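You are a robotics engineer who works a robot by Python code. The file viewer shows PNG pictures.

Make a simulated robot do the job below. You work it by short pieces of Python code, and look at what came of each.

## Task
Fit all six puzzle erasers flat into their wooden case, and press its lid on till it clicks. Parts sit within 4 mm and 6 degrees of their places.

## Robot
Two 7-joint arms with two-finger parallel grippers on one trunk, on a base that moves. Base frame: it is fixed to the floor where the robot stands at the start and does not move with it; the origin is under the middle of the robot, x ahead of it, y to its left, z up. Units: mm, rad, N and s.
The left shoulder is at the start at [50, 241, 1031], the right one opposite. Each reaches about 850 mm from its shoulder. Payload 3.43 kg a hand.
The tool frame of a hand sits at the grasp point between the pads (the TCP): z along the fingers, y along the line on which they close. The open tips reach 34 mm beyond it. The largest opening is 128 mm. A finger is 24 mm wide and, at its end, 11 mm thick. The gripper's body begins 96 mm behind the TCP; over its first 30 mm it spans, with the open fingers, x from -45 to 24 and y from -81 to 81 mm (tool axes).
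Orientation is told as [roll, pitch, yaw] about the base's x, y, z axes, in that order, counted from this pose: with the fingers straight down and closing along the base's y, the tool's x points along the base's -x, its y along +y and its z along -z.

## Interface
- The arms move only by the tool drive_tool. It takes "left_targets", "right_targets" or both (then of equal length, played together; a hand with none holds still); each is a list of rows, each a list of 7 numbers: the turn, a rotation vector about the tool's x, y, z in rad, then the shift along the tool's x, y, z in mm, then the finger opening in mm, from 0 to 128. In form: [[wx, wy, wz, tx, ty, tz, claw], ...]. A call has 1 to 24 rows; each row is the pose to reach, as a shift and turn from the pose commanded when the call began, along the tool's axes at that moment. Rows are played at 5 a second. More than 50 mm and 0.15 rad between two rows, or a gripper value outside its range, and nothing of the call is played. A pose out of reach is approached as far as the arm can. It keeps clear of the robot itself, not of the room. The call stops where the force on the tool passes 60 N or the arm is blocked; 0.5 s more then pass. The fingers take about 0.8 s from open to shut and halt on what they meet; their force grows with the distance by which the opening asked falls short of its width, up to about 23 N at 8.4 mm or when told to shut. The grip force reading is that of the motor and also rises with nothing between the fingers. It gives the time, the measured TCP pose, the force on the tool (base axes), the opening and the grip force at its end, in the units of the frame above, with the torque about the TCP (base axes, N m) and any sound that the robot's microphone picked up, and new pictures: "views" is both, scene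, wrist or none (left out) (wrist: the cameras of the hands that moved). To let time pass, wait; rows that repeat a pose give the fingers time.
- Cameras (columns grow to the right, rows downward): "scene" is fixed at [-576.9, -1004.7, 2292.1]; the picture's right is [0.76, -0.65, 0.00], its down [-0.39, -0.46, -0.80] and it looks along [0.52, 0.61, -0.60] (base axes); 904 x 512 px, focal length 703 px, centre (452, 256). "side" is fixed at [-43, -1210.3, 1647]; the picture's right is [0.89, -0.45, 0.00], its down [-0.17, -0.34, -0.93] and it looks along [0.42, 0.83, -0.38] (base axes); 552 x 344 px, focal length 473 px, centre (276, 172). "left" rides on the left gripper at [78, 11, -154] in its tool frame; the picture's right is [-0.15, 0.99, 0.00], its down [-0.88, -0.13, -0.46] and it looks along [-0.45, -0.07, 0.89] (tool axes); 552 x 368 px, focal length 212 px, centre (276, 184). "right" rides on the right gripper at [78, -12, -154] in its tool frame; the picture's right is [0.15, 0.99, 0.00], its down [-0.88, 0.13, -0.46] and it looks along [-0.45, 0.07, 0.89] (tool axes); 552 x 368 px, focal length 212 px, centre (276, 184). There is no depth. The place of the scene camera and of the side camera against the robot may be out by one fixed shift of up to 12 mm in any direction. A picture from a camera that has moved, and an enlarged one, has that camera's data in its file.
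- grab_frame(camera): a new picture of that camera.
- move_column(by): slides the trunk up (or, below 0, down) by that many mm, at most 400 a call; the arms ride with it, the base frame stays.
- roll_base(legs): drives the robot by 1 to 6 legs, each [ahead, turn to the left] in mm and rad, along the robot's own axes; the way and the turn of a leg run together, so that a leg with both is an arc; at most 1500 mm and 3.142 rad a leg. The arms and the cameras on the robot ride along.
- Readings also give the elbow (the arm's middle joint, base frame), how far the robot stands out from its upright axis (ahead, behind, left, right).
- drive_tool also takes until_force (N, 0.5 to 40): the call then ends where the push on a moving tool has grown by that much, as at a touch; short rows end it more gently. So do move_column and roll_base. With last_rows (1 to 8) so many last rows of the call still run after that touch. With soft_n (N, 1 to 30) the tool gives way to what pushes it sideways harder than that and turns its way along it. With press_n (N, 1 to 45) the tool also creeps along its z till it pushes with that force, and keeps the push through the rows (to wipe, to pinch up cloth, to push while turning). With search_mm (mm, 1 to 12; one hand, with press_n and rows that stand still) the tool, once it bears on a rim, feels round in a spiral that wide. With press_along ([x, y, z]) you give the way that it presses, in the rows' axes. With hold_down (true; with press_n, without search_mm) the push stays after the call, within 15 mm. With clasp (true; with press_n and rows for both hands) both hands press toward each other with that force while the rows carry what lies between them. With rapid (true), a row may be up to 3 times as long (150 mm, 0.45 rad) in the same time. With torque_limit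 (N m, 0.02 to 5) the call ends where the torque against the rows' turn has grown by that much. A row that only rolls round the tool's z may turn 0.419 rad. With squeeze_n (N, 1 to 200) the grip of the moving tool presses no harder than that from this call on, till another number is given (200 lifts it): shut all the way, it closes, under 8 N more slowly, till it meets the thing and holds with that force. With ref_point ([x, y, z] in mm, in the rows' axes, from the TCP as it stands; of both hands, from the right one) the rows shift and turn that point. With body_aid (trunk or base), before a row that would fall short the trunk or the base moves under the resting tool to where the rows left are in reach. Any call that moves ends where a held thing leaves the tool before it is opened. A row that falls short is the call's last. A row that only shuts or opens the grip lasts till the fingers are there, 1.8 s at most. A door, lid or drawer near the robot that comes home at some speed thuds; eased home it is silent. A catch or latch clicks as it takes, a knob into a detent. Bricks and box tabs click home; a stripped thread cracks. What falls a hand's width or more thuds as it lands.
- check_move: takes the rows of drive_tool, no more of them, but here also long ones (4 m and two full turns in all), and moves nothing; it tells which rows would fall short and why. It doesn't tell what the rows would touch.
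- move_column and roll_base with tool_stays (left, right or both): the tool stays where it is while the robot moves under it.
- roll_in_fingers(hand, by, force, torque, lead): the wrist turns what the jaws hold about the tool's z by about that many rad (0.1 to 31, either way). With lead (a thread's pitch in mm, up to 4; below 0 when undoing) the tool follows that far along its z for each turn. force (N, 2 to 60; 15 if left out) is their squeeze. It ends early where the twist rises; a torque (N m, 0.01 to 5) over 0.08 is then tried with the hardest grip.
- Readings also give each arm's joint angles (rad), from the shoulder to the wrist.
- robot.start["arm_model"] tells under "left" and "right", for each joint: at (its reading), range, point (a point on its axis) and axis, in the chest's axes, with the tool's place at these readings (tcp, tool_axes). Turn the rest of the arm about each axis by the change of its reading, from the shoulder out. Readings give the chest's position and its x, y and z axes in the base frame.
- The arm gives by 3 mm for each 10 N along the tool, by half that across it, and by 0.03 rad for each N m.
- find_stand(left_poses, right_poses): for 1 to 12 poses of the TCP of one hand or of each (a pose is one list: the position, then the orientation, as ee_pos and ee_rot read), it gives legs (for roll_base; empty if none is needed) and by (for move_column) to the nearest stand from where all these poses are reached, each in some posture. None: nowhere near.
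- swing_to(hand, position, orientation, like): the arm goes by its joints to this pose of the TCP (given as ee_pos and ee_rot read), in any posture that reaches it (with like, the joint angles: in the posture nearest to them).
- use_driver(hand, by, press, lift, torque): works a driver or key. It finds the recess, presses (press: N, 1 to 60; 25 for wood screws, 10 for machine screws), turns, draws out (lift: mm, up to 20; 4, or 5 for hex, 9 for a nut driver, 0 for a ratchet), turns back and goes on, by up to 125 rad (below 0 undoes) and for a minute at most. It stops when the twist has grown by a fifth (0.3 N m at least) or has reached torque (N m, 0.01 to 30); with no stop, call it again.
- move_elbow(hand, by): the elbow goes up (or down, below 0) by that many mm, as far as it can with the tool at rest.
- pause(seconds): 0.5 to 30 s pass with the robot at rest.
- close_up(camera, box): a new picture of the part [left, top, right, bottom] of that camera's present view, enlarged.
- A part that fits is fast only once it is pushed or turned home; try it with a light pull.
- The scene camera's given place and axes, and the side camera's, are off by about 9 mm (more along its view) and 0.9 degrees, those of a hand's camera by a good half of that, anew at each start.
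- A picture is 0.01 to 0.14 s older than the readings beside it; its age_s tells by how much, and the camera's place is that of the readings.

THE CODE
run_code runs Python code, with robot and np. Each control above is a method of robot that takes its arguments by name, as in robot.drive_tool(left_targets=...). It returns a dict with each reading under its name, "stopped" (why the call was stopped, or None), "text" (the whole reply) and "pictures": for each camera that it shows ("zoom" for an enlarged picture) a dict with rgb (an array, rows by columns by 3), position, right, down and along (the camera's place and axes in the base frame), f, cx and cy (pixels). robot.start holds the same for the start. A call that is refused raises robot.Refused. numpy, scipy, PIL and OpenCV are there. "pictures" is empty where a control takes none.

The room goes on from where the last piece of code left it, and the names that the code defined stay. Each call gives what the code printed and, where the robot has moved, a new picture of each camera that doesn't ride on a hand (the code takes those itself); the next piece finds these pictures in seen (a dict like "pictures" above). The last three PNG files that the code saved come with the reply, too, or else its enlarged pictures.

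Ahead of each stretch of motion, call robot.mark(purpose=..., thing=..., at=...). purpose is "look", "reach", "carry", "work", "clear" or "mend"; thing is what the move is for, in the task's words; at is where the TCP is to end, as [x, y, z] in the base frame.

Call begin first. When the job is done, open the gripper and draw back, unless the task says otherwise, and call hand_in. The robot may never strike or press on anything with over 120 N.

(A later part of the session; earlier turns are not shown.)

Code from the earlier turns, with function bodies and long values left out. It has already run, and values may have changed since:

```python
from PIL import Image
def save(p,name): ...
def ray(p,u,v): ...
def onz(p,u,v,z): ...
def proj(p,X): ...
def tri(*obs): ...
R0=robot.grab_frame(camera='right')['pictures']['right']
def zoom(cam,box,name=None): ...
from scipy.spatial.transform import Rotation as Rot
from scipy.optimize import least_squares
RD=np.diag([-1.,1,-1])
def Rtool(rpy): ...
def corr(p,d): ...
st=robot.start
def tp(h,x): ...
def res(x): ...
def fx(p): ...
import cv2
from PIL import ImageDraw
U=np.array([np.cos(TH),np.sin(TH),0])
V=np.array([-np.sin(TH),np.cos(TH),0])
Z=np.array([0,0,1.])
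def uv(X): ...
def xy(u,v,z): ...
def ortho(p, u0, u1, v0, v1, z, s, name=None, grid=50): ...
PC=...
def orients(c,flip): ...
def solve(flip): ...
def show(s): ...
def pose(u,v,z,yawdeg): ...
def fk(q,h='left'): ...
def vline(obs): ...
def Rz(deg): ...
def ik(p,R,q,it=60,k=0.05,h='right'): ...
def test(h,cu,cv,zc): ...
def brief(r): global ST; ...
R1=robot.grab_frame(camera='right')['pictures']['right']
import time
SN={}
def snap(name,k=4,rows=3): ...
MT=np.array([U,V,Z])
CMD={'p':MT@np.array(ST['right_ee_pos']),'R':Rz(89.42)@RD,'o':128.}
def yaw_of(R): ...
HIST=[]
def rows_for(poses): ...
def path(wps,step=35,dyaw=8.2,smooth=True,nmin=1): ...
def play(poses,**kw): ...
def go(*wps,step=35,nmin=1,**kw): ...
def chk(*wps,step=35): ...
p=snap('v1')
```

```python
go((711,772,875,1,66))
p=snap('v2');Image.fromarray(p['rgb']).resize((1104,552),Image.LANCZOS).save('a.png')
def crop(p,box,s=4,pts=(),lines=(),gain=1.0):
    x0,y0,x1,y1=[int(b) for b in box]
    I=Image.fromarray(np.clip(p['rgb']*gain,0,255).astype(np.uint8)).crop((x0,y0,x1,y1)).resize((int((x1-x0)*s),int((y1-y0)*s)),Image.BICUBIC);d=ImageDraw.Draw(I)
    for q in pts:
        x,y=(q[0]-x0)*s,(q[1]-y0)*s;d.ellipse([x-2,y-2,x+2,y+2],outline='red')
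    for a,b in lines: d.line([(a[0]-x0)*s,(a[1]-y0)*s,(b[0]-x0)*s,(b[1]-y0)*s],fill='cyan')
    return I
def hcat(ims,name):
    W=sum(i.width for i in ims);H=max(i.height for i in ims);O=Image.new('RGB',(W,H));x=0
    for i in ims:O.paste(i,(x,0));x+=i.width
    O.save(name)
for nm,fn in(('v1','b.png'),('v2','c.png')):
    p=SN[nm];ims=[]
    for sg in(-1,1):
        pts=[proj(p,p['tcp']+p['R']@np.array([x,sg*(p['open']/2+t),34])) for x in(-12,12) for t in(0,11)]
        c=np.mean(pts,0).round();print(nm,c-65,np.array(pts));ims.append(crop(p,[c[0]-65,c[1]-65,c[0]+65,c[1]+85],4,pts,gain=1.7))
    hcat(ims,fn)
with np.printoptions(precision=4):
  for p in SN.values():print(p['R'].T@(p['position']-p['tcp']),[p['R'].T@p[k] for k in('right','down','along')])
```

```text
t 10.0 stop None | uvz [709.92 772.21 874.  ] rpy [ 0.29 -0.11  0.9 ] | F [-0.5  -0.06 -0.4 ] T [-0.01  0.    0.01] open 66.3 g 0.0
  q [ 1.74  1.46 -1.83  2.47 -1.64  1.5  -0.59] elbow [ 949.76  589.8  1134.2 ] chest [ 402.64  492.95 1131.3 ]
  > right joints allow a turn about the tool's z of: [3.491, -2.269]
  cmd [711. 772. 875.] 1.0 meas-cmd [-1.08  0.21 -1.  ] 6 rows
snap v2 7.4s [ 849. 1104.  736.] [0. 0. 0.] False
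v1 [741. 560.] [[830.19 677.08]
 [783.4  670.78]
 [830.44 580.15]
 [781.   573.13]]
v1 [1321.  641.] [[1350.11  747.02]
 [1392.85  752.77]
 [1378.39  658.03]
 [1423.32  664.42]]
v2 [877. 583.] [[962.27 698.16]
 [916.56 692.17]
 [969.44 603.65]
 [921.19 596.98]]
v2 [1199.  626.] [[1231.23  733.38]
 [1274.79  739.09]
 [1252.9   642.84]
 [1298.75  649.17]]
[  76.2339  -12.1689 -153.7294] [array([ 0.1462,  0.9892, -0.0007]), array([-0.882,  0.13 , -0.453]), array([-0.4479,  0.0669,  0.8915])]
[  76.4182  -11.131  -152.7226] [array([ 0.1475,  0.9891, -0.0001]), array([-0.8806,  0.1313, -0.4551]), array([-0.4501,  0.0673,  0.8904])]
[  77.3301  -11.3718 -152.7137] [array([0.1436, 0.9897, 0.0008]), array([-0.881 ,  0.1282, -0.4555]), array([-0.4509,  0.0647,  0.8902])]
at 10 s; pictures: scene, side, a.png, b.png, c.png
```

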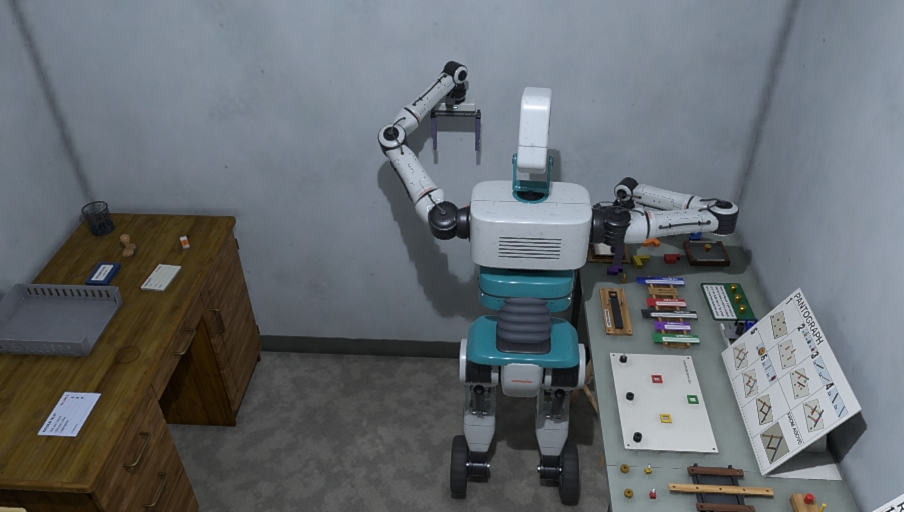

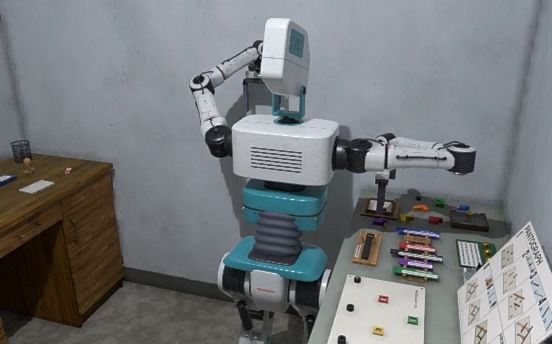

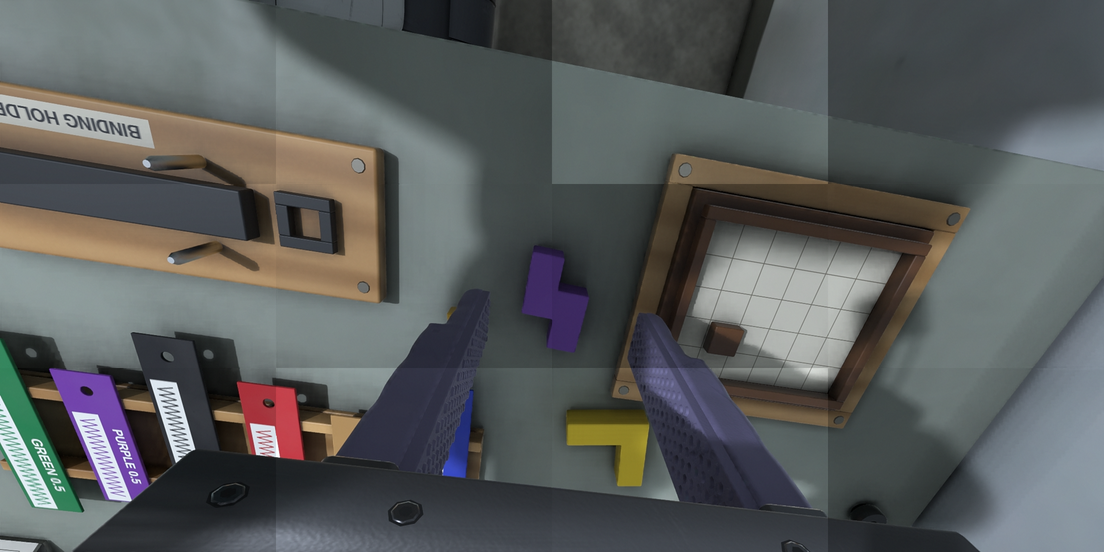

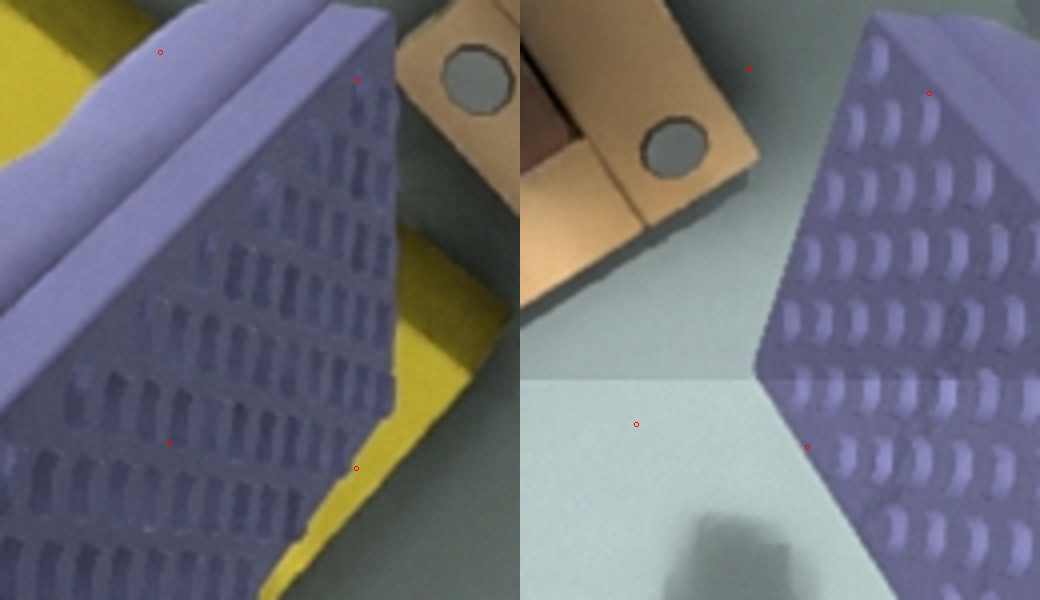

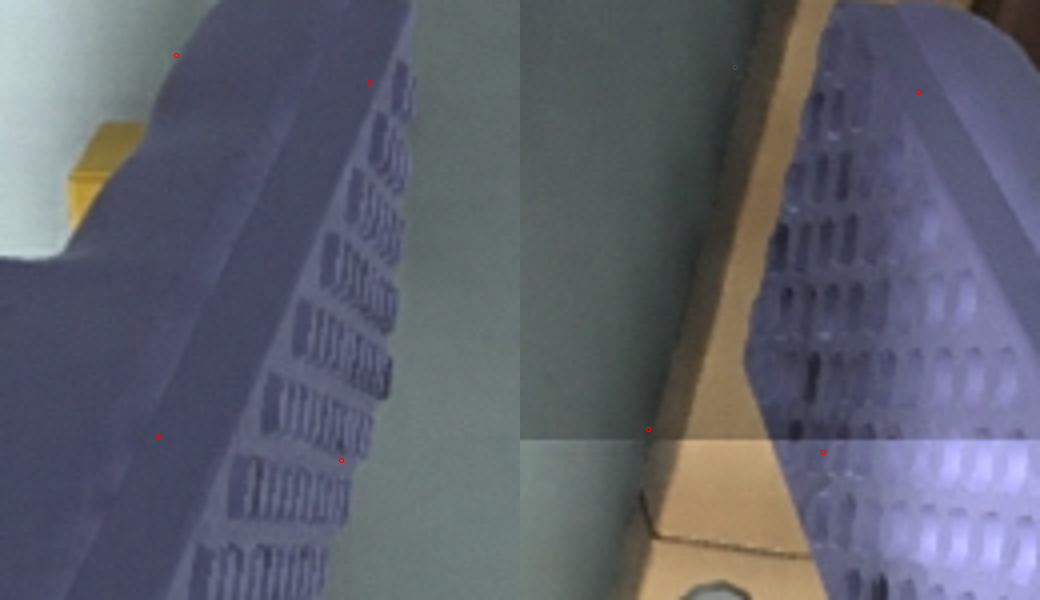

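```python
from scipy.ndimage import map_coordinates,gaussian_filter1d
def camR(p):
    M=MT@np.array([p['right'],p['down'],p['along']]).T;a,_,b=np.linalg.svd(M);return a@b
# nominal camera in the tool frame (mean of the readings)
def nominal():
    global RCN,TCN
    Rs=[(MT@p['R']).T@camR(p) for p in SN.values()]+[(MT@Rtool(st['right_ee_rot'])).T@camR(R0)]
    RCN=Rot.from_matrix(np.array(Rs)).mean().as_matrix()
    T=[RCN@camR(p).T@MT@(p['position']-p['tcp']) for p in SN.values()]+[RCN@camR(R0).T@MT@(R0['position']-np.array(st['right_ee_pos']))]
    TCN=np.mean(T,0);return np.array(T)
print(nominal())
def toolpose(p,d=None):
    R=camR(p)@RCN.T;t=MT@p['position']-R@TCN
    if d is not None: R=Rot.from_rotvec(d[:3]).as_matrix()@R;t=t+d[3:]
    return R,t
def mk(p,Rc,tc):
    q=dict(p);q.update(position=tc,right=Rc[:,0],down=Rc[:,1],along=Rc[:,2]);return q
def camtool(p,he): return mk(p,Rot.from_rotvec(he[:3]).as_matrix()@RCN,TCN+he[3:6])
def camT(p,he,d=None):
    R,t=toolpose(p,d);return mk(p,R@Rot.from_rotvec(he[:3]).as_matrix()@RCN,t+R@(TCN+he[3:6]))
SCR={'v0':{(1,-1):(769,74.5),(-1,-1):(1047.5,120),(1,1):(782,410),(-1,1):(1020,443)},
'v1':{(-1,-1):(1142.5,351),(1,-1):(860.3,579.8),(1,1):(1098.5,842),(-1,1):(1359.6,677.8)},
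'v2':{(-1,-1):(1370.5,340.5),(-1,1):(1907,437),(1,-1):(1248,780),(1,1):(1678,840.5)}}
FING=[('v1',12,-1,(838.5,563.5)),('v1',-12,-1,(837.5,663)),('v1',12,1,(1409.8,644.3)),('v1',-12,1,(1379.5,732.8)),('v2',12,1,(1277,626.8)),('v2',-12,1,(1255.3,715.5))]
GRID={}
def caseX(c,x,y,h=0): 
    x,y,h=np.broadcast_arrays(x,y,h);return np.stack([x,y,h],-1)@Rz(c[3]).T+c[:3]
def linedist(cam,A,B,pts):
    a,b=proj(cam,A),proj(cam,B);d=(b-a)/np.linalg.norm(b-a);return (pts-a)@np.array([-d[1],d[0]])
GL=[((i-2.5,-3),(i-2.5,3)) for i in range(1,5)]+[((-2.5,j-3),(2.5,j-3)) for j in range(1,6)]
def calib(sp=0.3,sr=0.001,wf=1.):
    global HE,CASE,PITCH,DV
    vs=sorted(set(SCR)|set(GRID))
    def f(x):
        he=x[:6];c=x[6:10];pit=x[10];sa,sb,sh,fo,fl=x[11:16];r=list(he[:3]/.012)+list(he[3:]/6)+[(pit-18)/.5,(fo-1)/2,fl/.7]
        for k,n in enumerate(vs):
            d=x[16+6*k:22+6*k];cam=camT(SN[n],he,d);r+=list(d[:3]/sr)+list(d[3:]/sp)
            for (i,j),q in SCR.get(n,{}).items(): r+=list((proj(cam,caseX(c,i*sa,j*sb,sh))-q)/.8)
            for li,pts in GRID.get(n,{}).items():
                a,b=np.array(GL[li])*pit;r+=list(linedist(cam,caseX(c,*a),caseX(c,*b),pts)/.2)
        for n,xx,sg,q in FING: r+=list((proj(camtool(SN[n],he),[xx,sg*(SN[n]['open']/2+fo),34+fl])-q)/1.5*wf)
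        return np.array(r)
    s=least_squares(f,np.r_[np.zeros(6),702,895,792,0,18,65,74,-5,1,0,np.zeros(6*len(vs))],x_scale='jac',loss='soft_l1',f_scale=2)
    sd=np.sqrt(np.diag(np.linalg.inv(s.jac.T@s.jac)))
    HE=s.x[:6];CASE=s.x[6:10];PITCH=s.x[10];DV={n:s.x[16+6*k:22+6*k] for k,n in enumerate(vs)}
    print('cost %.1f n %d'%(s.cost,len(s.fun)),'HE',np.degrees(HE[:3]),HE[3:],'sd',sd[3:6],'\ncase',CASE,sd[6:10],'pitch..',s.x[10:16],sd[10:16],'fing',s.fun[-2*len(FING):]*1.5/wf)
    for n in vs: print(' ',n,np.degrees(DV[n][:3]),DV[n][3:])
def findgrid(n,w=6,skip=None):
    p=SN[n];cam=camT(p,HE,DV.get(n));G=np.log(p['rgb'].astype(float).mean(2)+10);out={}
    sat=np.ptp(p['rgb'].astype(float),axis=2)/(p['rgb'].max(2)+1.)
    for li,(a,b) in enumerate(GL):
        t=np.linspace(.03,.97,90)[:,None];xyc=(np.array(a)*(1-t)+np.array(b)*t)*PITCH
        q=proj(cam,caseX(CASE,xyc[:,0],xyc[:,1]));d=q[-1]-q[0];d/=np.linalg.norm(d);nn=np.array([-d[1],d[0]]);s=np.arange(-w-4,w+4.01,.25);pts=[]
        for qq in q:
            P=qq+s[:,None,None]*nn+np.arange(-1,2)[None,:,None]*d-.5
            if P[...,0].min()<0 or P[...,1].min()<0 or P[...,0].max()>G.shape[1]-1 or P[...,1].max()>G.shape[0]-1: continue
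            if map_coordinates(sat,[P[...,1],P[...,0]],order=1).mean(1).max()>.2: continue
            pr=map_coordinates(G,[P[...,1],P[...,0]],order=1).mean(1);e=gaussian_filter1d(pr,4,order=2)*16;e[:16]=0;e[-16:]=0;k=e.argmax()
            if e[k]>.02 and min(pr[k-10],pr[k+10])-pr[k]>.06: pts.append(qq+s[k]*nn)
        pts=np.array(pts)
        if len(pts)<12: continue
        tt=(pts-q[0])@d;ss=(pts-q[0])@nn;m=np.abs(ss-np.median(ss))<2.5
        for th in(1.5,.8,.5):
            if m.sum()<8:break
            co=np.polyfit(tt[m],ss[m],1);m=np.abs(np.polyval(co,tt)-ss)<th
        if m.sum()<12: continue
        te=np.percentile(tt[m],[10,90]);out[li]=q[0]+te[:,None]*d+np.polyval(co,te)[:,None]*nn
    GRID[n]=out;print(n,'lines',list(out))
calib()
for n in('v0','v1','v2'):findgrid(n)
calib(wf=.01);calib()
```

```text
[[  76.62  -12.14 -153.54]
 [  76.43  -11.04 -152.73]
 [  77.21  -11.72 -152.75]
 [  77.07  -10.95 -152.93]]
cost 9.6 n 63 HE [-0.41 -0.31  0.01] [-4.93 -4.69  3.7 ] sd [0.75 0.72 1.48] 
case [701.9  897.66 743.4    0.02] [      0.92       0.76 3563288.75       0.16] pitch.. [18.   64.83 73.82 46.37  1.09 -0.05] [      0.5        0.38       0.35 3563288.07       0.45       0.7 ] fing [-0.31 -0.48  0.37  0.36 -0.69 -1.74 -0.86  1.28  2.   -2.37 -0.15  2.43]
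  v0 [ 0.01  0.   -0.01] [-0.01  0.04  0.01]
  v1 [-0.    0.01  0.01] [-0.05  0.09 -0.19]
  v2 [-0.   -0.    0.01] [ 0.07 -0.13  0.17]
v0 lines [4, 5, 6, 7]
v1 lines [7, 8]
v2 lines [3]
cost 75.0 n 77 HE [0.07 0.01 0.22] [-9.35 -3.72  0.38] sd [1.39 1.19 5.9 ] 
case [706.52 899.26 722.48  -0.15] [1.96 1.73 6.57 0.58] pitch.. [20.69 65.89 74.88 64.82  1.   -0.  ] [0.12 0.48 0.46 0.9  1.98 0.7 ] fing [  8.07 -18.4    8.52 -17.17   3.85 -19.94   4.03 -15.88   6.58 -20.62   4.72 -14.91]
  v0 [-0.02  0.01  0.01] [-0.05  0.06  0.05]
  v1 [-0.11  0.   -0.  ] [ 0.05 -0.12 -0.4 ]
  v2 [ 0.05 -0.11 -0.  ] [0.   0.06 0.32]
cost 84.4 n 77 HE [-0.34 -0.2   0.03] [-5.66 -4.37  4.51] sd [0.7  0.67 1.45] 
case [702.27 898.   725.13  -0.  ] [0.87 0.76 2.82 0.15] pitch.. [20.41 64.9  74.01 63.03  0.78 -0.06] [0.09 0.35 0.36 0.72 0.44 0.7 ] fing [-0.25 -0.91  0.41  0.5  -0.24 -2.12 -0.5   1.52  1.64 -2.86 -0.55  2.56]
  v0 [-0.02  0.02 -0.  ] [-0.07  0.1  -0.01]
  v1 [-0.08  0.01  0.01] [-0.01  0.08 -0.4 ]
  v2 [ 0.03 -0.1  -0.  ] [ 0.08 -0.19  0.41]
at 10 s; pictures: none, as the robot has not moved
```

```python
GRID.clear();calib();CASE[2]=794
for n in('v0','v1','v2'):findgrid(n)
calib(wf=.01);calib()
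for n in('v0','v1','v2'):findgrid(n,3)
calib()
def view(cam,pose4,x0,x1,y0,y1,h,s,lines=(),gain=1.,grid=10):
    W=int((x1-x0)*s);H=int((y1-y0)*s)
    xx,yy=np.meshgrid(x0+(np.arange(W)+.5)/s,y1-(np.arange(H)+.5)/s)
    q=proj(cam,caseX(np.array(pose4,float),xx,yy,h)).astype(np.float32)-.5
    im=np.clip(cv2.remap(cam['rgb'],q[...,0],q[...,1],cv2.INTER_CUBIC)*gain,0,255).astype(np.uint8);I=Image.fromarray(im);d=ImageDraw.Draw(I)
    if grid:
        for a in range(int(np.ceil(x0/grid))*grid,int(x1),grid): d.line([(a-x0)*s,0,(a-x0)*s,6],fill='white');d.text(((a-x0)*s+2,5),str(a),fill='white')
        for b in range(int(np.ceil(y0/grid))*grid,int(y1),grid): d.line([0,(y1-b)*s,6,(y1-b)*s],fill='white');d.text((8,(y1-b)*s-5),str(b),fill='white')
    for a,b in lines:
        a=np.array(a[:2]);b=np.array(b[:2]);n=max(2,int(np.linalg.norm(b-a)*s/5))
        for t in np.linspace(0,1,n):
            c=a+(b-a)*t;d.point([(c[0]-x0)*s,(y1-c[1])*s],fill='cyan')
    return I
def cT(n): return camT(SN[n],HE,DV.get(n))
def rect(a,b): P=[(-a,-b),(a,-b),(a,b),(-a,b)];return [(P[i],P[(i+1)%4]) for i in range(4)]
for n,fn in(('v0','a.png'),('v1','b.png'),('v2','c.png')): view(cT(n),CASE,-72,72,-80,80,0,6,rect(2.5*PITCH,3*PITCH),1.5).save(fn)
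```

```text
cost 9.6 n 63 HE [-0.41 -0.31  0.01] [-4.93 -4.69  3.7 ] sd [0.75 0.72 1.48] 
case [701.9  897.66 743.4    0.02] [      0.92       0.76 3563288.75       0.16] pitch.. [18.   64.83 73.82 46.37  1.09 -0.05] [      0.5        0.38       0.35 3563288.07       0.45       0.7 ] fing [-0.31 -0.48  0.37  0.36 -0.69 -1.74 -0.86  1.28  2.   -2.37 -0.15  2.43]
  v0 [ 0.01  0.   -0.01] [-0.01  0.04  0.01]
  v1 [-0.    0.01  0.01] [-0.05  0.09 -0.19]
  v2 [-0.   -0.    0.01] [ 0.07 -0.13  0.17]
v0 lines [0, 1, 2, 3, 4, 5, 6, 7, 8]
v1 lines [0, 1, 2, 3, 4, 5, 6, 7, 8]
v2 lines [0, 1, 2, 3, 4, 5, 6, 7, 8]
cost 10.2 n 117 HE [-0.17 -0.27 -0.03] [-6.37 -3.77  0.16] sd [0.79 0.9  5.9 ] 
case [703.47 898.91 793.82   0.04] [1.27 1.46 6.   0.53] pitch.. [18.12 65.32 74.32 -3.04  1.02 -0.  ] [0.06 0.25 0.25 0.19 1.98 0.7 ] fing [  3.9  -11.12   4.28 -11.04  -4.48 -11.94  -4.15  -9.34  -0.42 -12.73  -2.22  -8.43]
  v0 [ 0.01 -0.01 -0.03] [ 0.  -0.   0.1]
  v1 [-0.02  0.02 -0.02] [ 0.    0.02 -0.48]
  v2 [ 0.01 -0.02  0.06] [-0.   -0.02  0.31]
cost 16.6 n 117 HE [-0.24 -0.3   0.07] [-5.31 -3.99  4.55] sd [0.52 0.4  1.3 ] 
case [702.62 898.14 790.54  -0.06] [0.56 0.5  1.9  0.12] pitch.. [18.06 65.09 74.09 -3.    0.8  -0.06] [0.05 0.21 0.22 0.19 0.38 0.7 ] fing [-0.31 -0.86  0.47  0.41 -0.2  -2.07 -0.47  1.53  1.57 -2.82 -0.59  2.54]
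  v0 [ 0.02  0.01 -0.04] [-0.05  0.07  0.04]
  v1 [-0.01  0.02 -0.01] [-0.02  0.15 -0.48]
  v2 [-0.01 -0.    0.05] [ 0.08 -0.23  0.41]
v0 lines [0, 1, 2, 3, 4, 5, 6, 7, 8]
v1 lines [0, 1, 2, 3, 4, 5, 6, 7, 8]
v2 lines [0, 1, 2, 3, 4, 5, 6, 7, 8]
cost 15.1 n 117 HE [-0.26 -0.31  0.06] [-5.18 -4.08  4.34] sd [0.51 0.39 1.3 ] 
case [702.5  898.11 790.86  -0.06] [0.55 0.5  1.88 0.12] pitch.. [18.06 65.07 74.08 -2.99  0.87 -0.06] [0.05 0.21 0.21 0.2  0.38 0.7 ] fing [-0.34 -0.73  0.44  0.41 -0.32 -2.01 -0.56  1.46  1.65 -2.72 -0.49  2.5 ]
  v0 [ 0.03  0.01 -0.04] [-0.04  0.07  0.03]
  v1 [-0.01  0.02 -0.01] [-0.06  0.12 -0.4 ]
  v2 [-0.02  0.    0.05] [ 0.1  -0.19  0.35]
at 10 s; pictures: a.png, b.png, c.png
```

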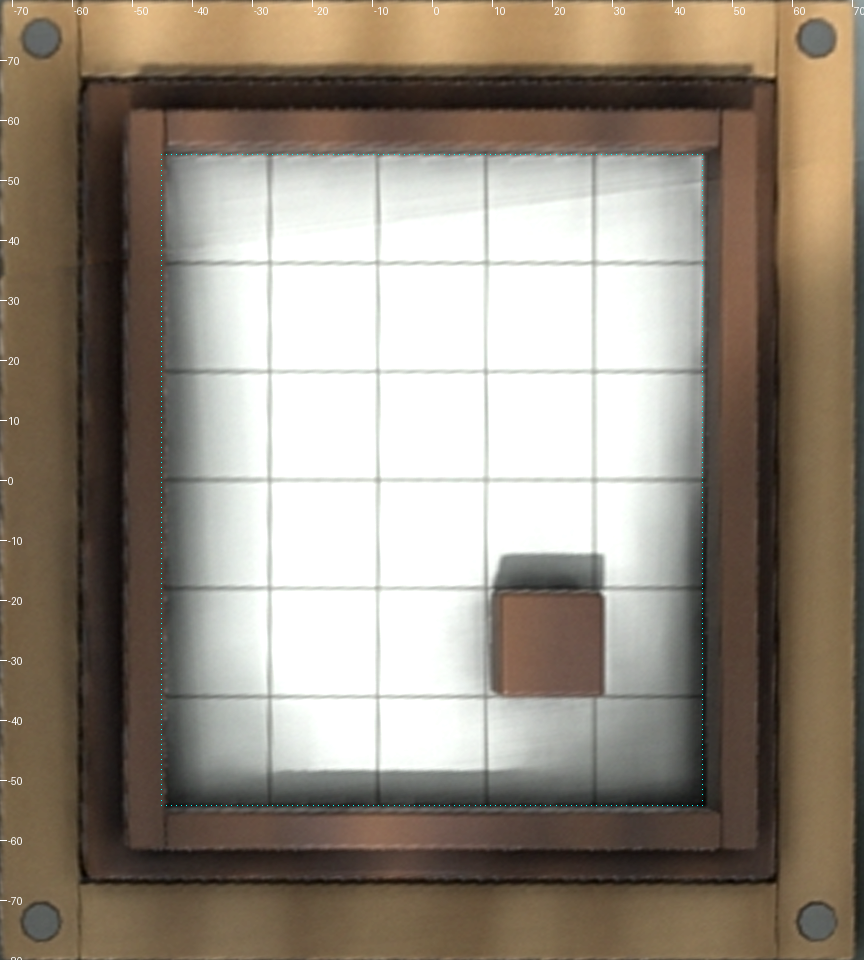

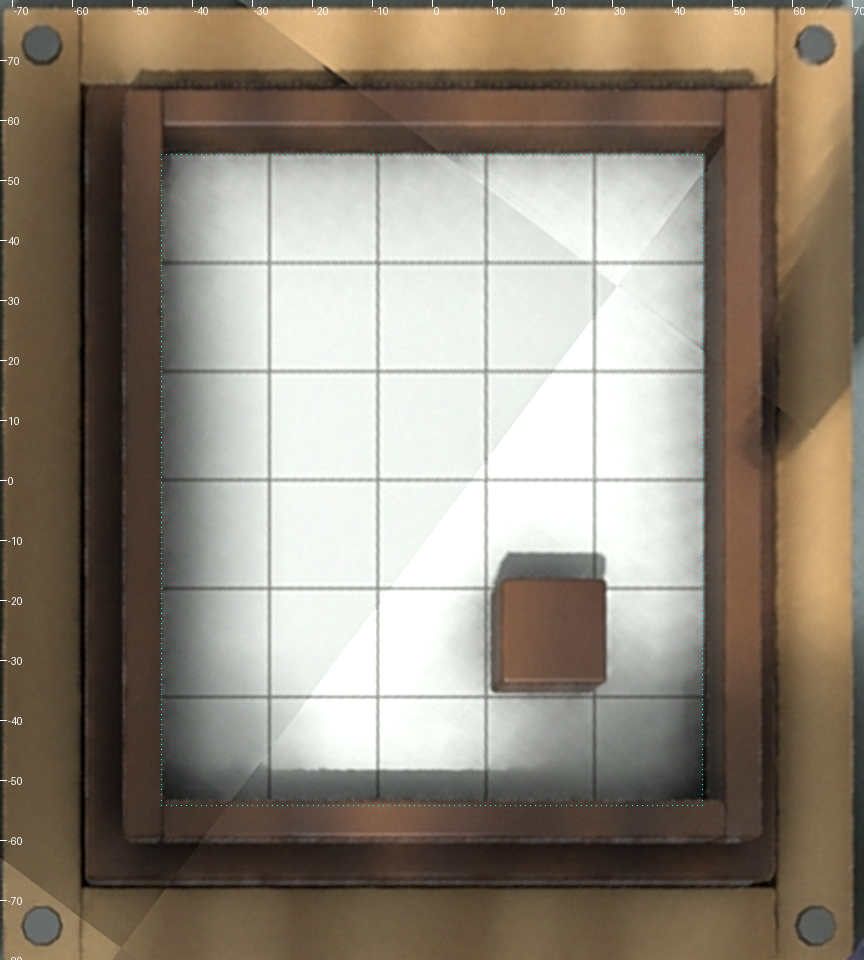

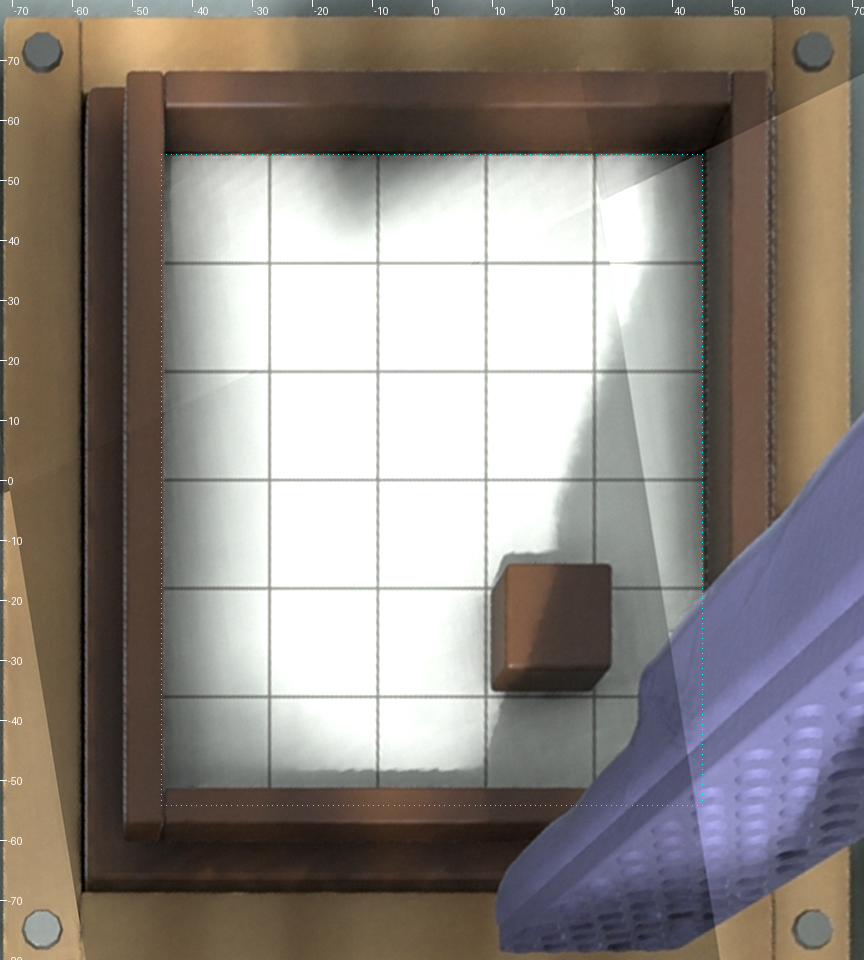

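```python
def outline(cells,ins):
    cs=set(cells);E={}
    for x,y in cs:
        for (dx,dy),a,b in(((0,-1),(x,y),(x+1,y)),((1,0),(x+1,y),(x+1,y+1)),((0,1),(x+1,y+1),(x,y+1)),((-1,0),(x,y+1),(x,y))):
            if (x+dx,y+dy) not in cs:E[a]=b
    P=[min(E)]
    while E[P[-1]]!=P[0]:P.append(E[P[-1]])
    P=np.array(P,float);out=[];c=(P.max(0)+P.min(0))/2
    for i in range(len(P)):
        a=P[i]-P[i-1];b=P[(i+1)%len(P)]-P[i]
        if a@b<.5: out.append((P[i]-c)*18+ins*(np.array([-a[1],a[0]])+np.array([-b[1],b[0]])))
    return np.array(out)   # about the centre of the bounding box
HUE={'purple':(268,14,.38),'yellow':(53,10,.5),'orange':(24,9,.62),'red':(358,10,.5),'green':(138,20,.45),'blue':(224,12,.55)}
def pmask(rgb,n):
    h=cv2.cvtColor(cv2.GaussianBlur(rgb,(0,0),.8).astype(np.float32)/255,cv2.COLOR_RGB2HSV);h0,dh,s0=HUE[n]
    return (np.abs((h[...,0]-h0+180)%360-180)<dh)&(h[...,1]>s0)&(h[...,2]>.08)
def pverts(n,x):  # x: u,v,ztop,yaw,h,inset,tiltx,tilty
    O=outline(PC[n],x[5]);R=Rot.from_rotvec(np.radians([x[6],x[7],0])).as_matrix()@Rz(x[3])
    return np.r_[np.c_[O,np.zeros(len(O))],np.c_[O,-x[4]*np.ones(len(O))]]@R.T+x[:3]
def fingermask(p,grow=1.5):
    M=np.zeros(p['rgb'].shape[:2],np.uint8);c=camtool(p,HE);o=p['open']/2
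    for sg in(-1,1):
        for z0,z1,t in((34+grow,0,12),(10,-96,20)):
            P=np.array([[x,sg*(o+y),z] for x in(-12-grow,12+grow) for y in(-grow,t+grow) for z in(z0,z1)])
            cv2.fillConvexPoly(M,cv2.convexHull(proj(c,P).astype(np.int32)),1)
    cv2.fillConvexPoly(M,np.array([[240,865],[1940,1040],[2100,1104],[100,1104]]),1)
    return M>0
def pobs(n,x,cam,w,M,FM):
    Vt=pverts(n,x);m=len(Vt)//2;q=proj(cam,Vt);S=np.zeros(M.shape,np.uint8)
    faces=[list(range(m)),list(range(m,2*m))]+[[i,(i+1)%m,m+(i+1)%m,m+i] for i in range(m)]
    for f in faces: cv2.fillPoly(S,[np.round((q[f]-.5)*16).astype(np.int32)],1,shift=4)
    edges=[(i,(i+1)%m) for i in range(m)]+[(m+i,m+(i+1)%m) for i in range(m)];obs=[];img=cam['rgb']
    at=lambda A,p:A[int(p[1]),int(p[0])]
    for a,b in edges:
        d=q[b]-q[a];L=np.linalg.norm(d);d/=L;nn=np.array([-d[1],d[0]])
        for t in np.arange(6,L-5,4):
            c=q[a]+t*d
            if min(c)<w+8 or c[0]>M.shape[1]-w-8 or c[1]>M.shape[0]-w-8:continue
            i1,i2=at(S,c+2*nn),at(S,c-2*nn)
            if i1==i2:continue
            no=-nn if i1 else nn
            if at(FM,c) or at(FM,c+4*no) or at(FM,c-4*no):continue
            s=np.arange(-w-4,w+4.01,.25);P=c+s[:,None]*no
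            mm=M[P[:,1].astype(int),P[:,0].astype(int)];tr=np.where(mm[:-1]&~mm[1:])[0];tr=tr[(tr>=12)&(tr<len(s)-13)]
            if len(tr)==0:continue
            k0=tr[np.abs(s[tr]).argmin()]
            PP=(P[:,None]+np.arange(-1,2)[None,:,None]*d-.5).astype(np.float32)
            pr=cv2.remap(img,PP[...,0],PP[...,1],cv2.INTER_LINEAR).astype(float).mean(1)
            g=np.linalg.norm(gaussian_filter1d(pr,3,axis=0,order=1),axis=1);k=k0-8+g[k0-8:k0+9].argmax()
            obs.append((a,b,P[k]))
    return obs
def pfit(n,x0,cams,sig,ws=(14,6,3),prior=None,quiet=False,top_only=False):
    x=np.array(x0,float);pr=x.copy() if prior is None else np.array(prior,float);sig=np.array(sig,float)
    Ms=[(pmask(c['rgb'],n),fingermask(c)) for c in cams]
    for w in ws:
        O=[pobs(n,x,c,w,*m) for c,m in zip(cams,Ms)]
        if top_only: O=[[o for o in oo if o[0]<len(pverts(n,x))//2] for oo in O]
        def f(x):
            Vt=pverts(n,x);r=[(x-pr)/sig]
            for c,o in zip(cams,O):
                if not o:continue
                q=proj(c,Vt);A=q[[k[0] for k in o]];B=q[[k[1] for k in o]];P=np.array([k[2] for k in o]);d=B-A;d/=np.linalg.norm(d,axis=1)[:,None]
                e=(P-A)[:,0]*d[:,1]-(P-A)[:,1]*d[:,0];sc=w/5;r.append(np.sign(e)*sc*np.sqrt(np.log1p((e/sc)**2)))
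            return np.concatenate(r)
        s=least_squares(f,x,x_scale=np.minimum(sig,1));x=s.x
    sd=np.sqrt(np.diag(np.linalg.inv(s.jac.T@s.jac)))
    if not quiet:print(n,x,'sd',sd,'n',[len(o) for o in O],'rms %.2f'%np.sqrt(np.mean(s.fun[8:]**2)))
    return x
def pshow(n,x,cam,size=520,gain=1.4):
    q=proj(cam,pverts(n,x));m=len(q)//2;c=(q.max(0)+q.min(0))/2;r=np.ptp(q,axis=0).max()/2+25
    return crop(cam,[c[0]-r,c[1]-r,c[0]+r,c[1]+r],size/2/r,q,(),gain)
PP={}
PP['purple']=pfit('purple',[714,769,796,0,17,.7,0,0],[cT('v1'),cT('v2')],[20,20,5,10,3,1,.001,.001])
hcat([pshow('purple',PP['purple'],cT(n),gain=2) for n in('v1','v2')],'a.png')
PP['orange']=pfit('orange',[861,936,796,26,17,.7,0,0],[cT('v0'),cT('v1')],[20,20,5,10,3,1,.001,.001])
PP['yellow']=pfit('yellow',[818,822,796,8,17,.7,0,0],[cT('v0'),cT('v2')],[20,20,5,10,3,1,.001,.001])
hcat([pshow('orange',PP['orange'],cT(n)) for n in('v0','v1')],'b.png');hcat([pshow('yellow',PP['yellow'],cT(n)) for n in('v0','v2')],'c.png')
```

```text
purple [714.88 770.45 796.71  -2.95  16.77   0.46   0.     0.  ] sd [0.09 0.03 0.29 0.09 0.41 0.04 0.   0.  ] n [123, 154] rms 0.38
orange [856.31 936.1  796.01  26.41  16.51   0.38   0.     0.  ] sd [0.24 0.1  0.51 0.17 0.37 0.07 0.   0.  ] n [90, 59] rms 0.31
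yellow [815.26 821.94 796.16   9.14  16.87   0.42   0.     0.  ] sd [0.1  0.05 0.21 0.14 0.27 0.06 0.   0.  ] n [95, 101] rms 0.22
at 10 s; pictures: a.png, b.png, c.png
```

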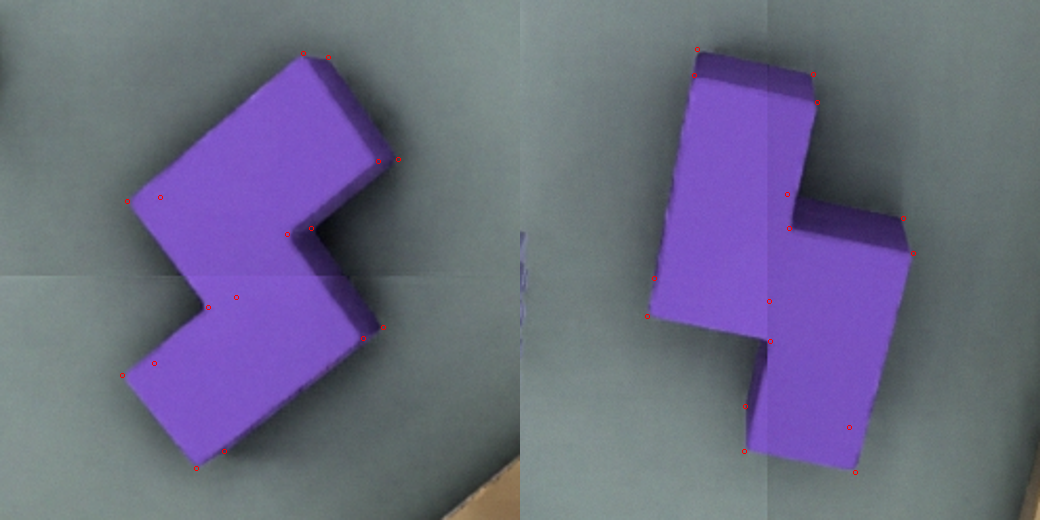

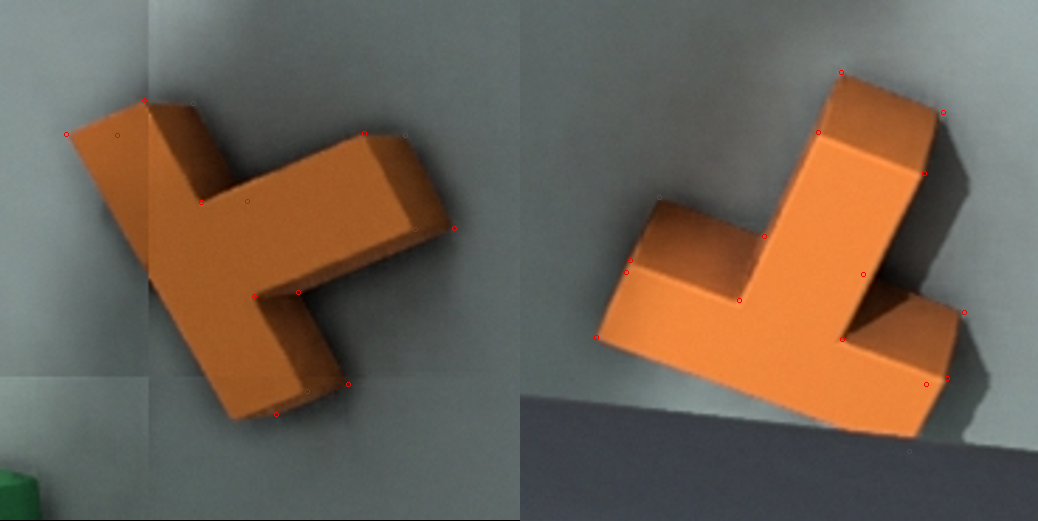

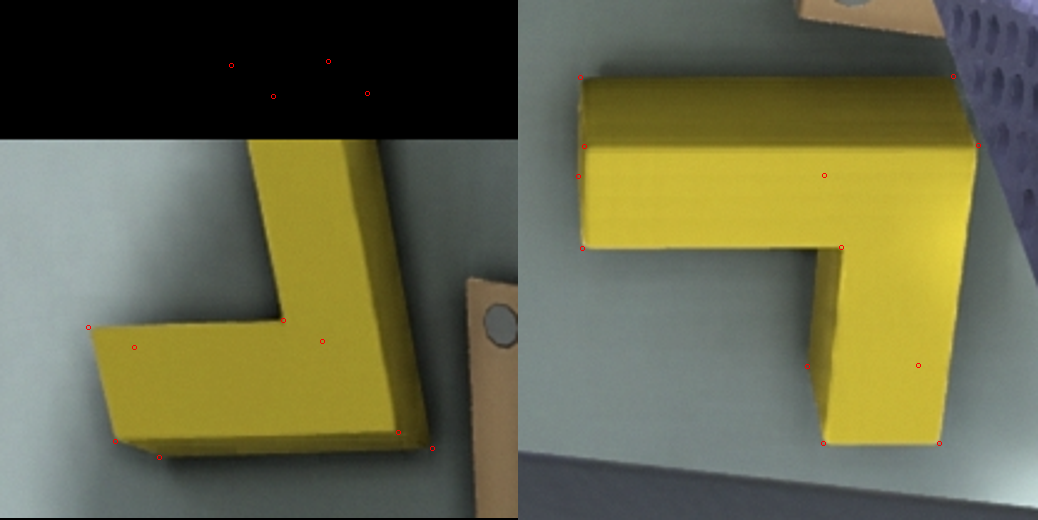

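```python
def calib(sp=0.3,sr=0.001,wf=1.,verbose=False):
    global HE,CASE,PITCH,DV
    PITCH=18.;vs=sorted(set(SCR)|set(GRID))
    def f(x):
        he=x[:6];c=x[6:10];fo,fl=x[10:12];r=list(he[:3]/.012)+list(he[3:]/6)+[(fo-1)/2,fl/.7]
        for k,n in enumerate(vs):
            d=x[12+6*k:18+6*k];cam=camT(SN[n],he,d);r+=list(d[:3]/sr)+list(d[3:]/sp)
            for (i,j),q in SCR.get(n,{}).items(): r+=list((proj(cam,caseX(c,i*65,j*74,-3))-q)/.8)
            for li,pts in GRID.get(n,{}).items():
                a,b=np.array(GL[li])*18;r+=list(linedist(cam,caseX(c,*a),caseX(c,*b),pts)/.2)
        for n,xx,sg,q in FING: r+=list((proj(camtool(SN[n],he),[xx,sg*(SN[n]['open']/2+fo),34+fl])-q)/1.5*wf)
        return np.array(r)
    s=least_squares(f,np.r_[HE,CASE,1,0,np.concatenate([DV.get(n,np.zeros(6)) for n in vs])],x_scale='jac',loss='soft_l1',f_scale=2)
    HE=s.x[:6];CASE=s.x[6:10];DV.update({n:s.x[12+6*k:18+6*k] for k,n in enumerate(vs)})
    print('cost %.1f n %d'%(s.cost,len(s.fun)),'HE',np.degrees(HE[:3]),HE[3:],'case',CASE,s.x[10:12])
    if verbose:
        for n in vs: print(' ',n,np.degrees(DV[n][:3]),DV[n][3:])
calib(verbose=True)
def tstate(n):
    R,t=toolpose(SN[n],DV.get(n));return t,yaw_of(R),np.degrees(R[:2,2]),t+R[:,2]*34
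for n in SN: print(n,tstate(n))
print('pin',onz(cT('v1'),690,264,790))
x=PP['purple']=pfit('purple',PP['purple'],[cT('v1'),cT('v2')],[20,20,5,10,3,1,.001,.001])
def offs(n):
    t,y,tl,tip=tstate(n);return np.r_[tip+[0,0,34]-CMD['p'],(y-CMD['yaw']+180)%360-180]
o=offs('v2');print('offs',o)
g=np.array([x[0],x[1],x[2]-5.3+34,x[3]])-o
robot.mark(purpose='reach',thing='purple eraser',at=list(xy(*g[:3])))
go((g[0],g[1],g[2]+18,g[3],49),(*g,49),step=14)
p=snap('v3');findgrid('v3');calib(verbose=True);print(tstate('v3'),offs('v3'))
x=PP['purple']=pfit('purple',PP['purple'],[cT('v1'),cT('v2'),cT('v3')],[20,20,5,10,3,1,.001,.001])
crop(p,[930,440,1330,820],2.5,gain=1.4).save('a.png');zoom('side',[350,195,425,242],'b.png')
```

```text
cost 18.2 n 116 HE [-0.29 -0.29  0.07] [-5.04 -4.17  3.85] case [702.1  897.7  792.28  -0.08] [ 1.03 -0.05]
  v0 [ 0.02  0.01 -0.05] [-0.02  0.02 -0.1 ]
  v1 [-0.01  0.02 -0.01] [-0.08  0.13 -0.34]
  v2 [-0.02  0.    0.06] [ 0.1  -0.15  0.52]
v0 (array([ 588.66,  965.5 , 1132.36]), np.float64(89.29081558338594), array([-0.01,  0.05]), array([ 588.65,  965.53, 1098.36]))
v1 (array([678.93, 863.58, 949.4 ]), np.float64(44.769991879493794), array([-0.08,  0.07]), array([678.88, 863.62, 915.4 ]))
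v2 (array([709.64, 771.79, 874.28]), np.float64(0.8319355922141614), array([0.14, 0.2 ]), array([709.73, 771.91, 840.28]))
pin [737.06 717.01 790.  ]
purple [714.44 770.42 798.05  -3.    16.68   0.5    0.     0.  ] sd [0.09 0.03 0.29 0.09 0.41 0.04 0.   0.  ] n [125, 154] rms 0.39
offs [-1.27 -0.09 -0.72 -0.17]
t 11.3 stop None | uvz [715.18 769.51 826.5 ] rpy [ 0.11 -0.17 -2.83] | F [ 0.92 -0.09  0.1 ] T [ 0.    0.01 -0.02] open 48.9 g 0.1
  q [ 1.61  1.45 -1.91  2.43 -1.8   1.38 -0.53] elbow [ 950.76  594.81 1126.4 ] chest [ 402.64  493.1  1131.2 ]
  > right joints allow a turn about the tool's z of: [3.491, -2.443]
  cmd [715.71 770.51 827.47] -2.84 meas-cmd [-0.53 -1.01 -0.97] 4 rows
snap v3 8.6s [ 849. 1104.  736.] [0. 0. 0.] False
v3 lines [0, 1, 2, 3, 4, 5, 6, 7, 8]
cost 20.2 n 140 HE [-0.24 -0.3   0.15] [-4.95 -3.88  3.71] case [702.15 897.52 792.4   -0.16] [ 1.07 -0.05]
  v0 [ 0.02  0.03 -0.05] [-0.05  0.02 -0.14]
  v1 [-0.01  0.03 -0.02] [-0.09  0.07 -0.34]
  v2 [0.   0.   0.05] [ 0.01 -0.37  0.59]
  v3 [-0.03 -0.    0.01] [0.13 0.24 0.01]
(array([714.06, 770.56, 827.78]), np.float64(-2.709941688876601), array([ 0.19, -0.04]), array([714.18, 770.53, 793.78])) [-1.54  0.02  0.31  0.13]
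purple [714.3  770.23 798.26  -3.08  16.7    0.5    0.     0.  ] sd [0.09 0.03 0.29 0.1  0.42 0.04 0.   0.  ] n [124, 154, 1] rms 0.40
at 11 s; pictures: scene, side, a.png, b.png
```

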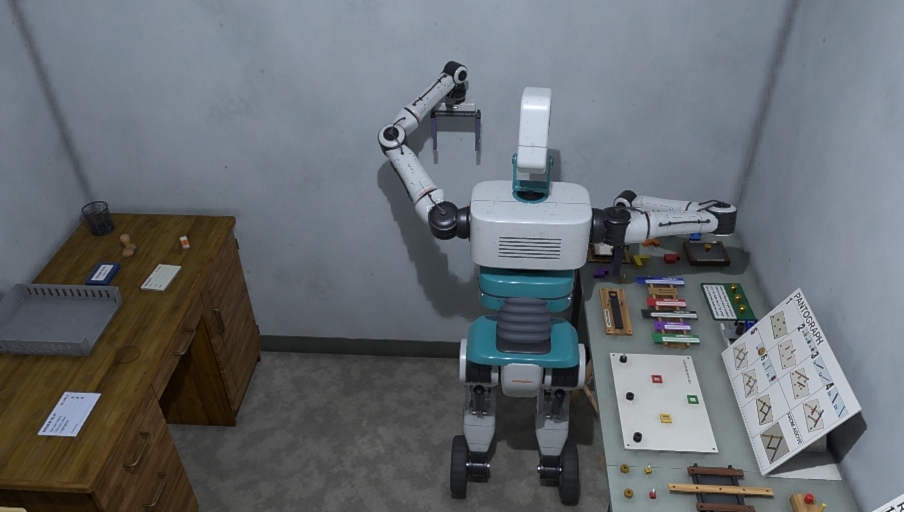

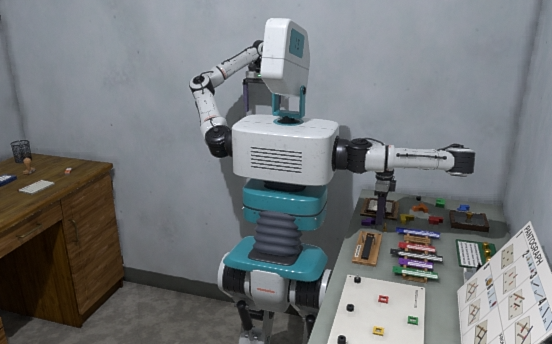

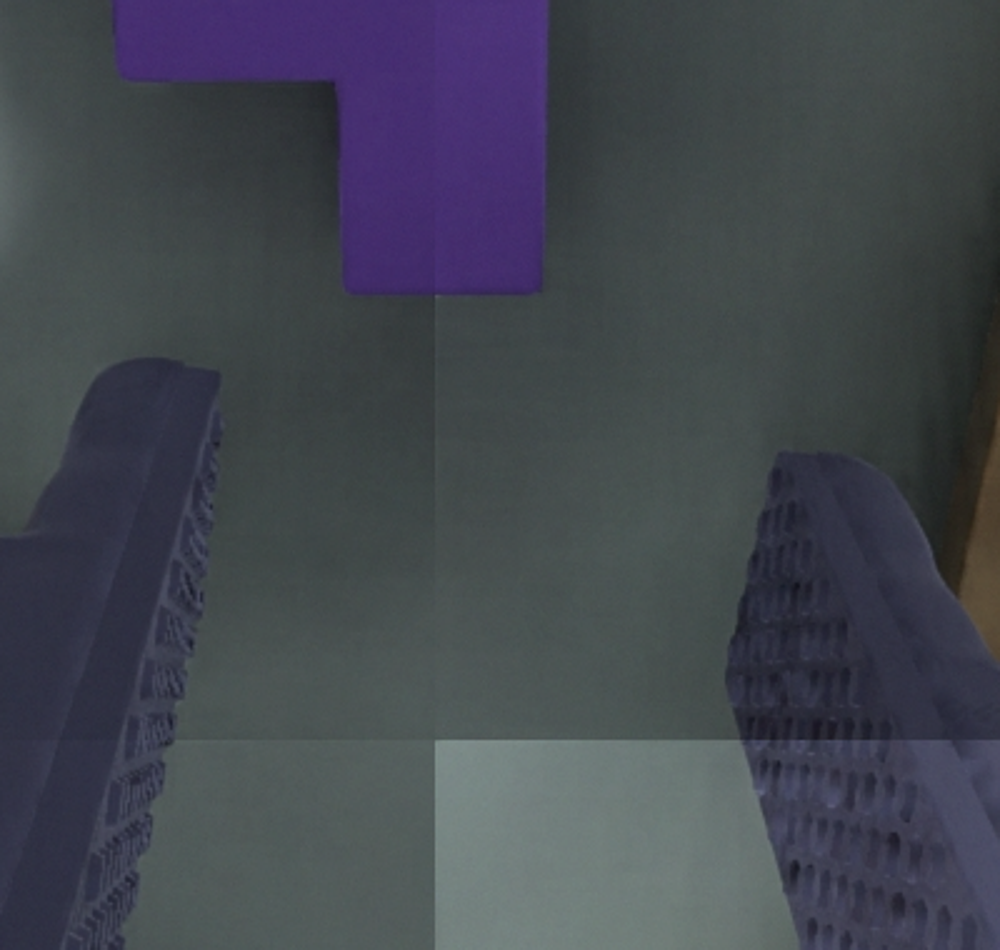

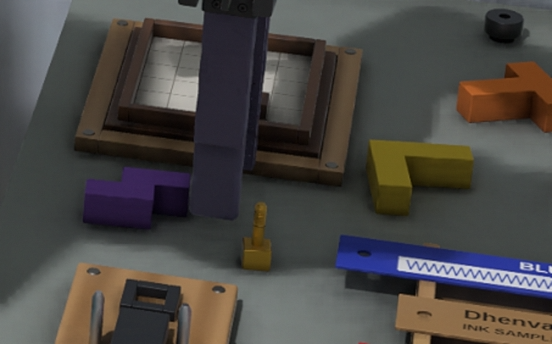

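```python
def pfind(n,cam,ztop,yaw0,near=None):
    M=pmask(cam['rgb'],n)&~fingermask(cam)
    k,lab,stt,cen=cv2.connectedComponentsWithStats(M.astype(np.uint8))
    c=[(onz(cam,*cen[i],ztop-5),stt[i,4]) for i in range(1,k) if stt[i,4]>1500]
    if near is not None:c.sort(key=lambda a:np.linalg.norm(a[0][:2]-near[:2]))
    print(c);return c[0][0]
c=pfind('purple',cT('v3'),798,0,PP['purple'])
x=pfit('purple',[c[0],c[1],798.1,5,16.8,.45,0,0],[cT('v3')],[20,20,.5,20,.3,.1,.001,.001],ws=(25,14,6,3))
PP['purple']=x
pshow('purple',x,cT('v3'),gain=2).save('a.png');Image.fromarray(p['rgb']).resize((1104,552),Image.LANCZOS).save('b.png')
print(ST['text'])
```

```text
[(array([664.  , 751.91, 793.  ]), np.int32(33337)), (array([827.54, 490.39, 793.  ]), np.int32(15218))]
purple [665.67 753.14 797.92   5.81  16.66   0.42  -0.     0.  ] sd [0.04 0.02 0.27 0.07 0.28 0.03 0.   0.  ] n [219] rms 0.33
time_s: 11.3
left_ee_pos: [799.7, 581.3, 1159.4]
left_ee_rot: [-0.001, 0.002, 0.793]
left_ft_force: [-0.3, 0.1, -0.8]
left_torque: [-0.02, 0.01, -0.01]
left_opening: 128.0
left_grasp_force: 0.1
left_joint angles: [2.094, 0.648, -1.52, 1.333, 1.918, -2.012, 0.778]
left_elbow: [530.5, 558.7, 1260.5]
right_ee_pos: [1049.1, 54.9, 826.5]
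right_ee_rot: [0.002, -0.003, -0.819]
right_ft_force: [0.6, -0.7, 0.1]
right_torque: [0.01, 0.01, -0.02]
right_opening: 48.9
right_grasp_force: 0.1
right_joint angles: [1.611, 1.45, -1.908, 2.433, -1.798, 1.377, -0.531]
right_elbow: [1096.7, -234.5, 1126.4]
right joints allow a turn about the tool's z of: [3.491, -2.443]
trunk travel left (down, up): [-302.0, 99.0]
robot x, y, heading: [629.3, 78.9, 0.793]
stands out: [527.0, 280.0, 476.0, 610.0]
chest position: [632.3, 73.9, 1131.2]
chest axes: [[0.7037, 0.7105, 0.0], [-0.7105, 0.7037, 0.0], [0.0, 0.0, 1.0]]
at 11 s; pictures: a.png, b.png
```

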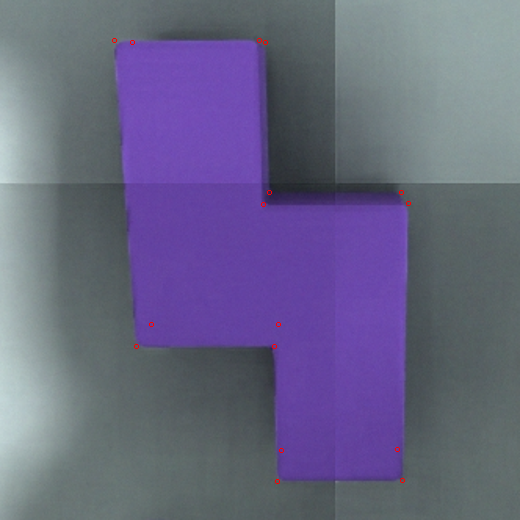

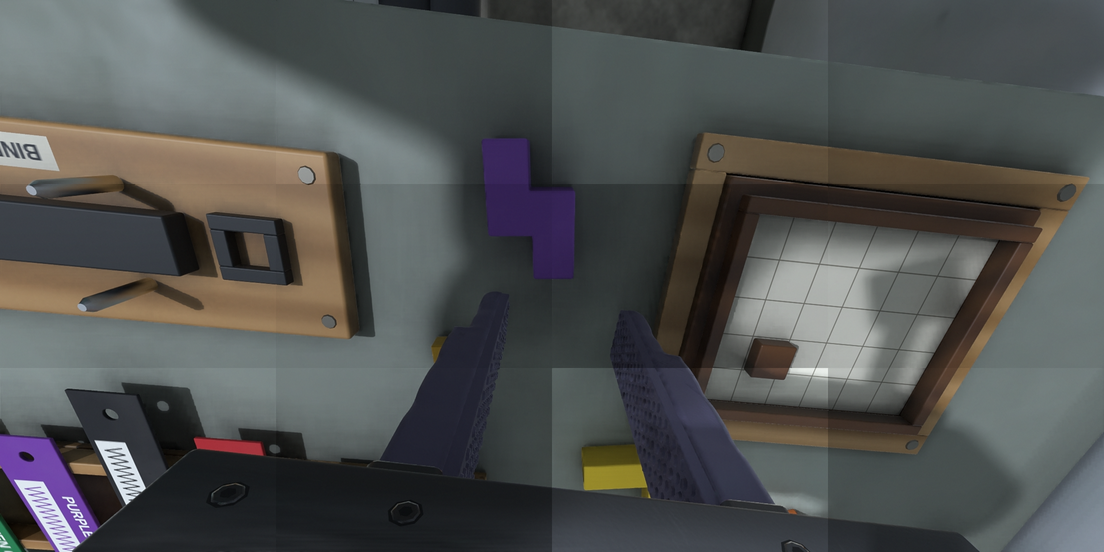

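```python
o=offs('v3');g=np.array([x[0],x[1],798.1-5.3+34,x[3]])-o;print(g)
chk((705,767,845,0,54),(g[0],g[1],845,g[3],54),(*g,49),(g[0],g[1],860,g[3],49))
print(uv(ST['chest position'])+MT@np.array(ST['chest axes']).T@[50,-241,0])
```

```text
[667.21 753.12 826.49   5.69]
right hand would fall short: row 2, 3 (row 2: joint 4 at its end (1 is at the shoulder); short by 10.0 mm and 0.017 rad; the last pose is in reach with the trunk moved by 50.0 mm; with body_aid the robot looks for a place from which the rows are in reach)
[ 644.17  540.47 1131.2 ]
at 11 s; pictures: scene, side
```

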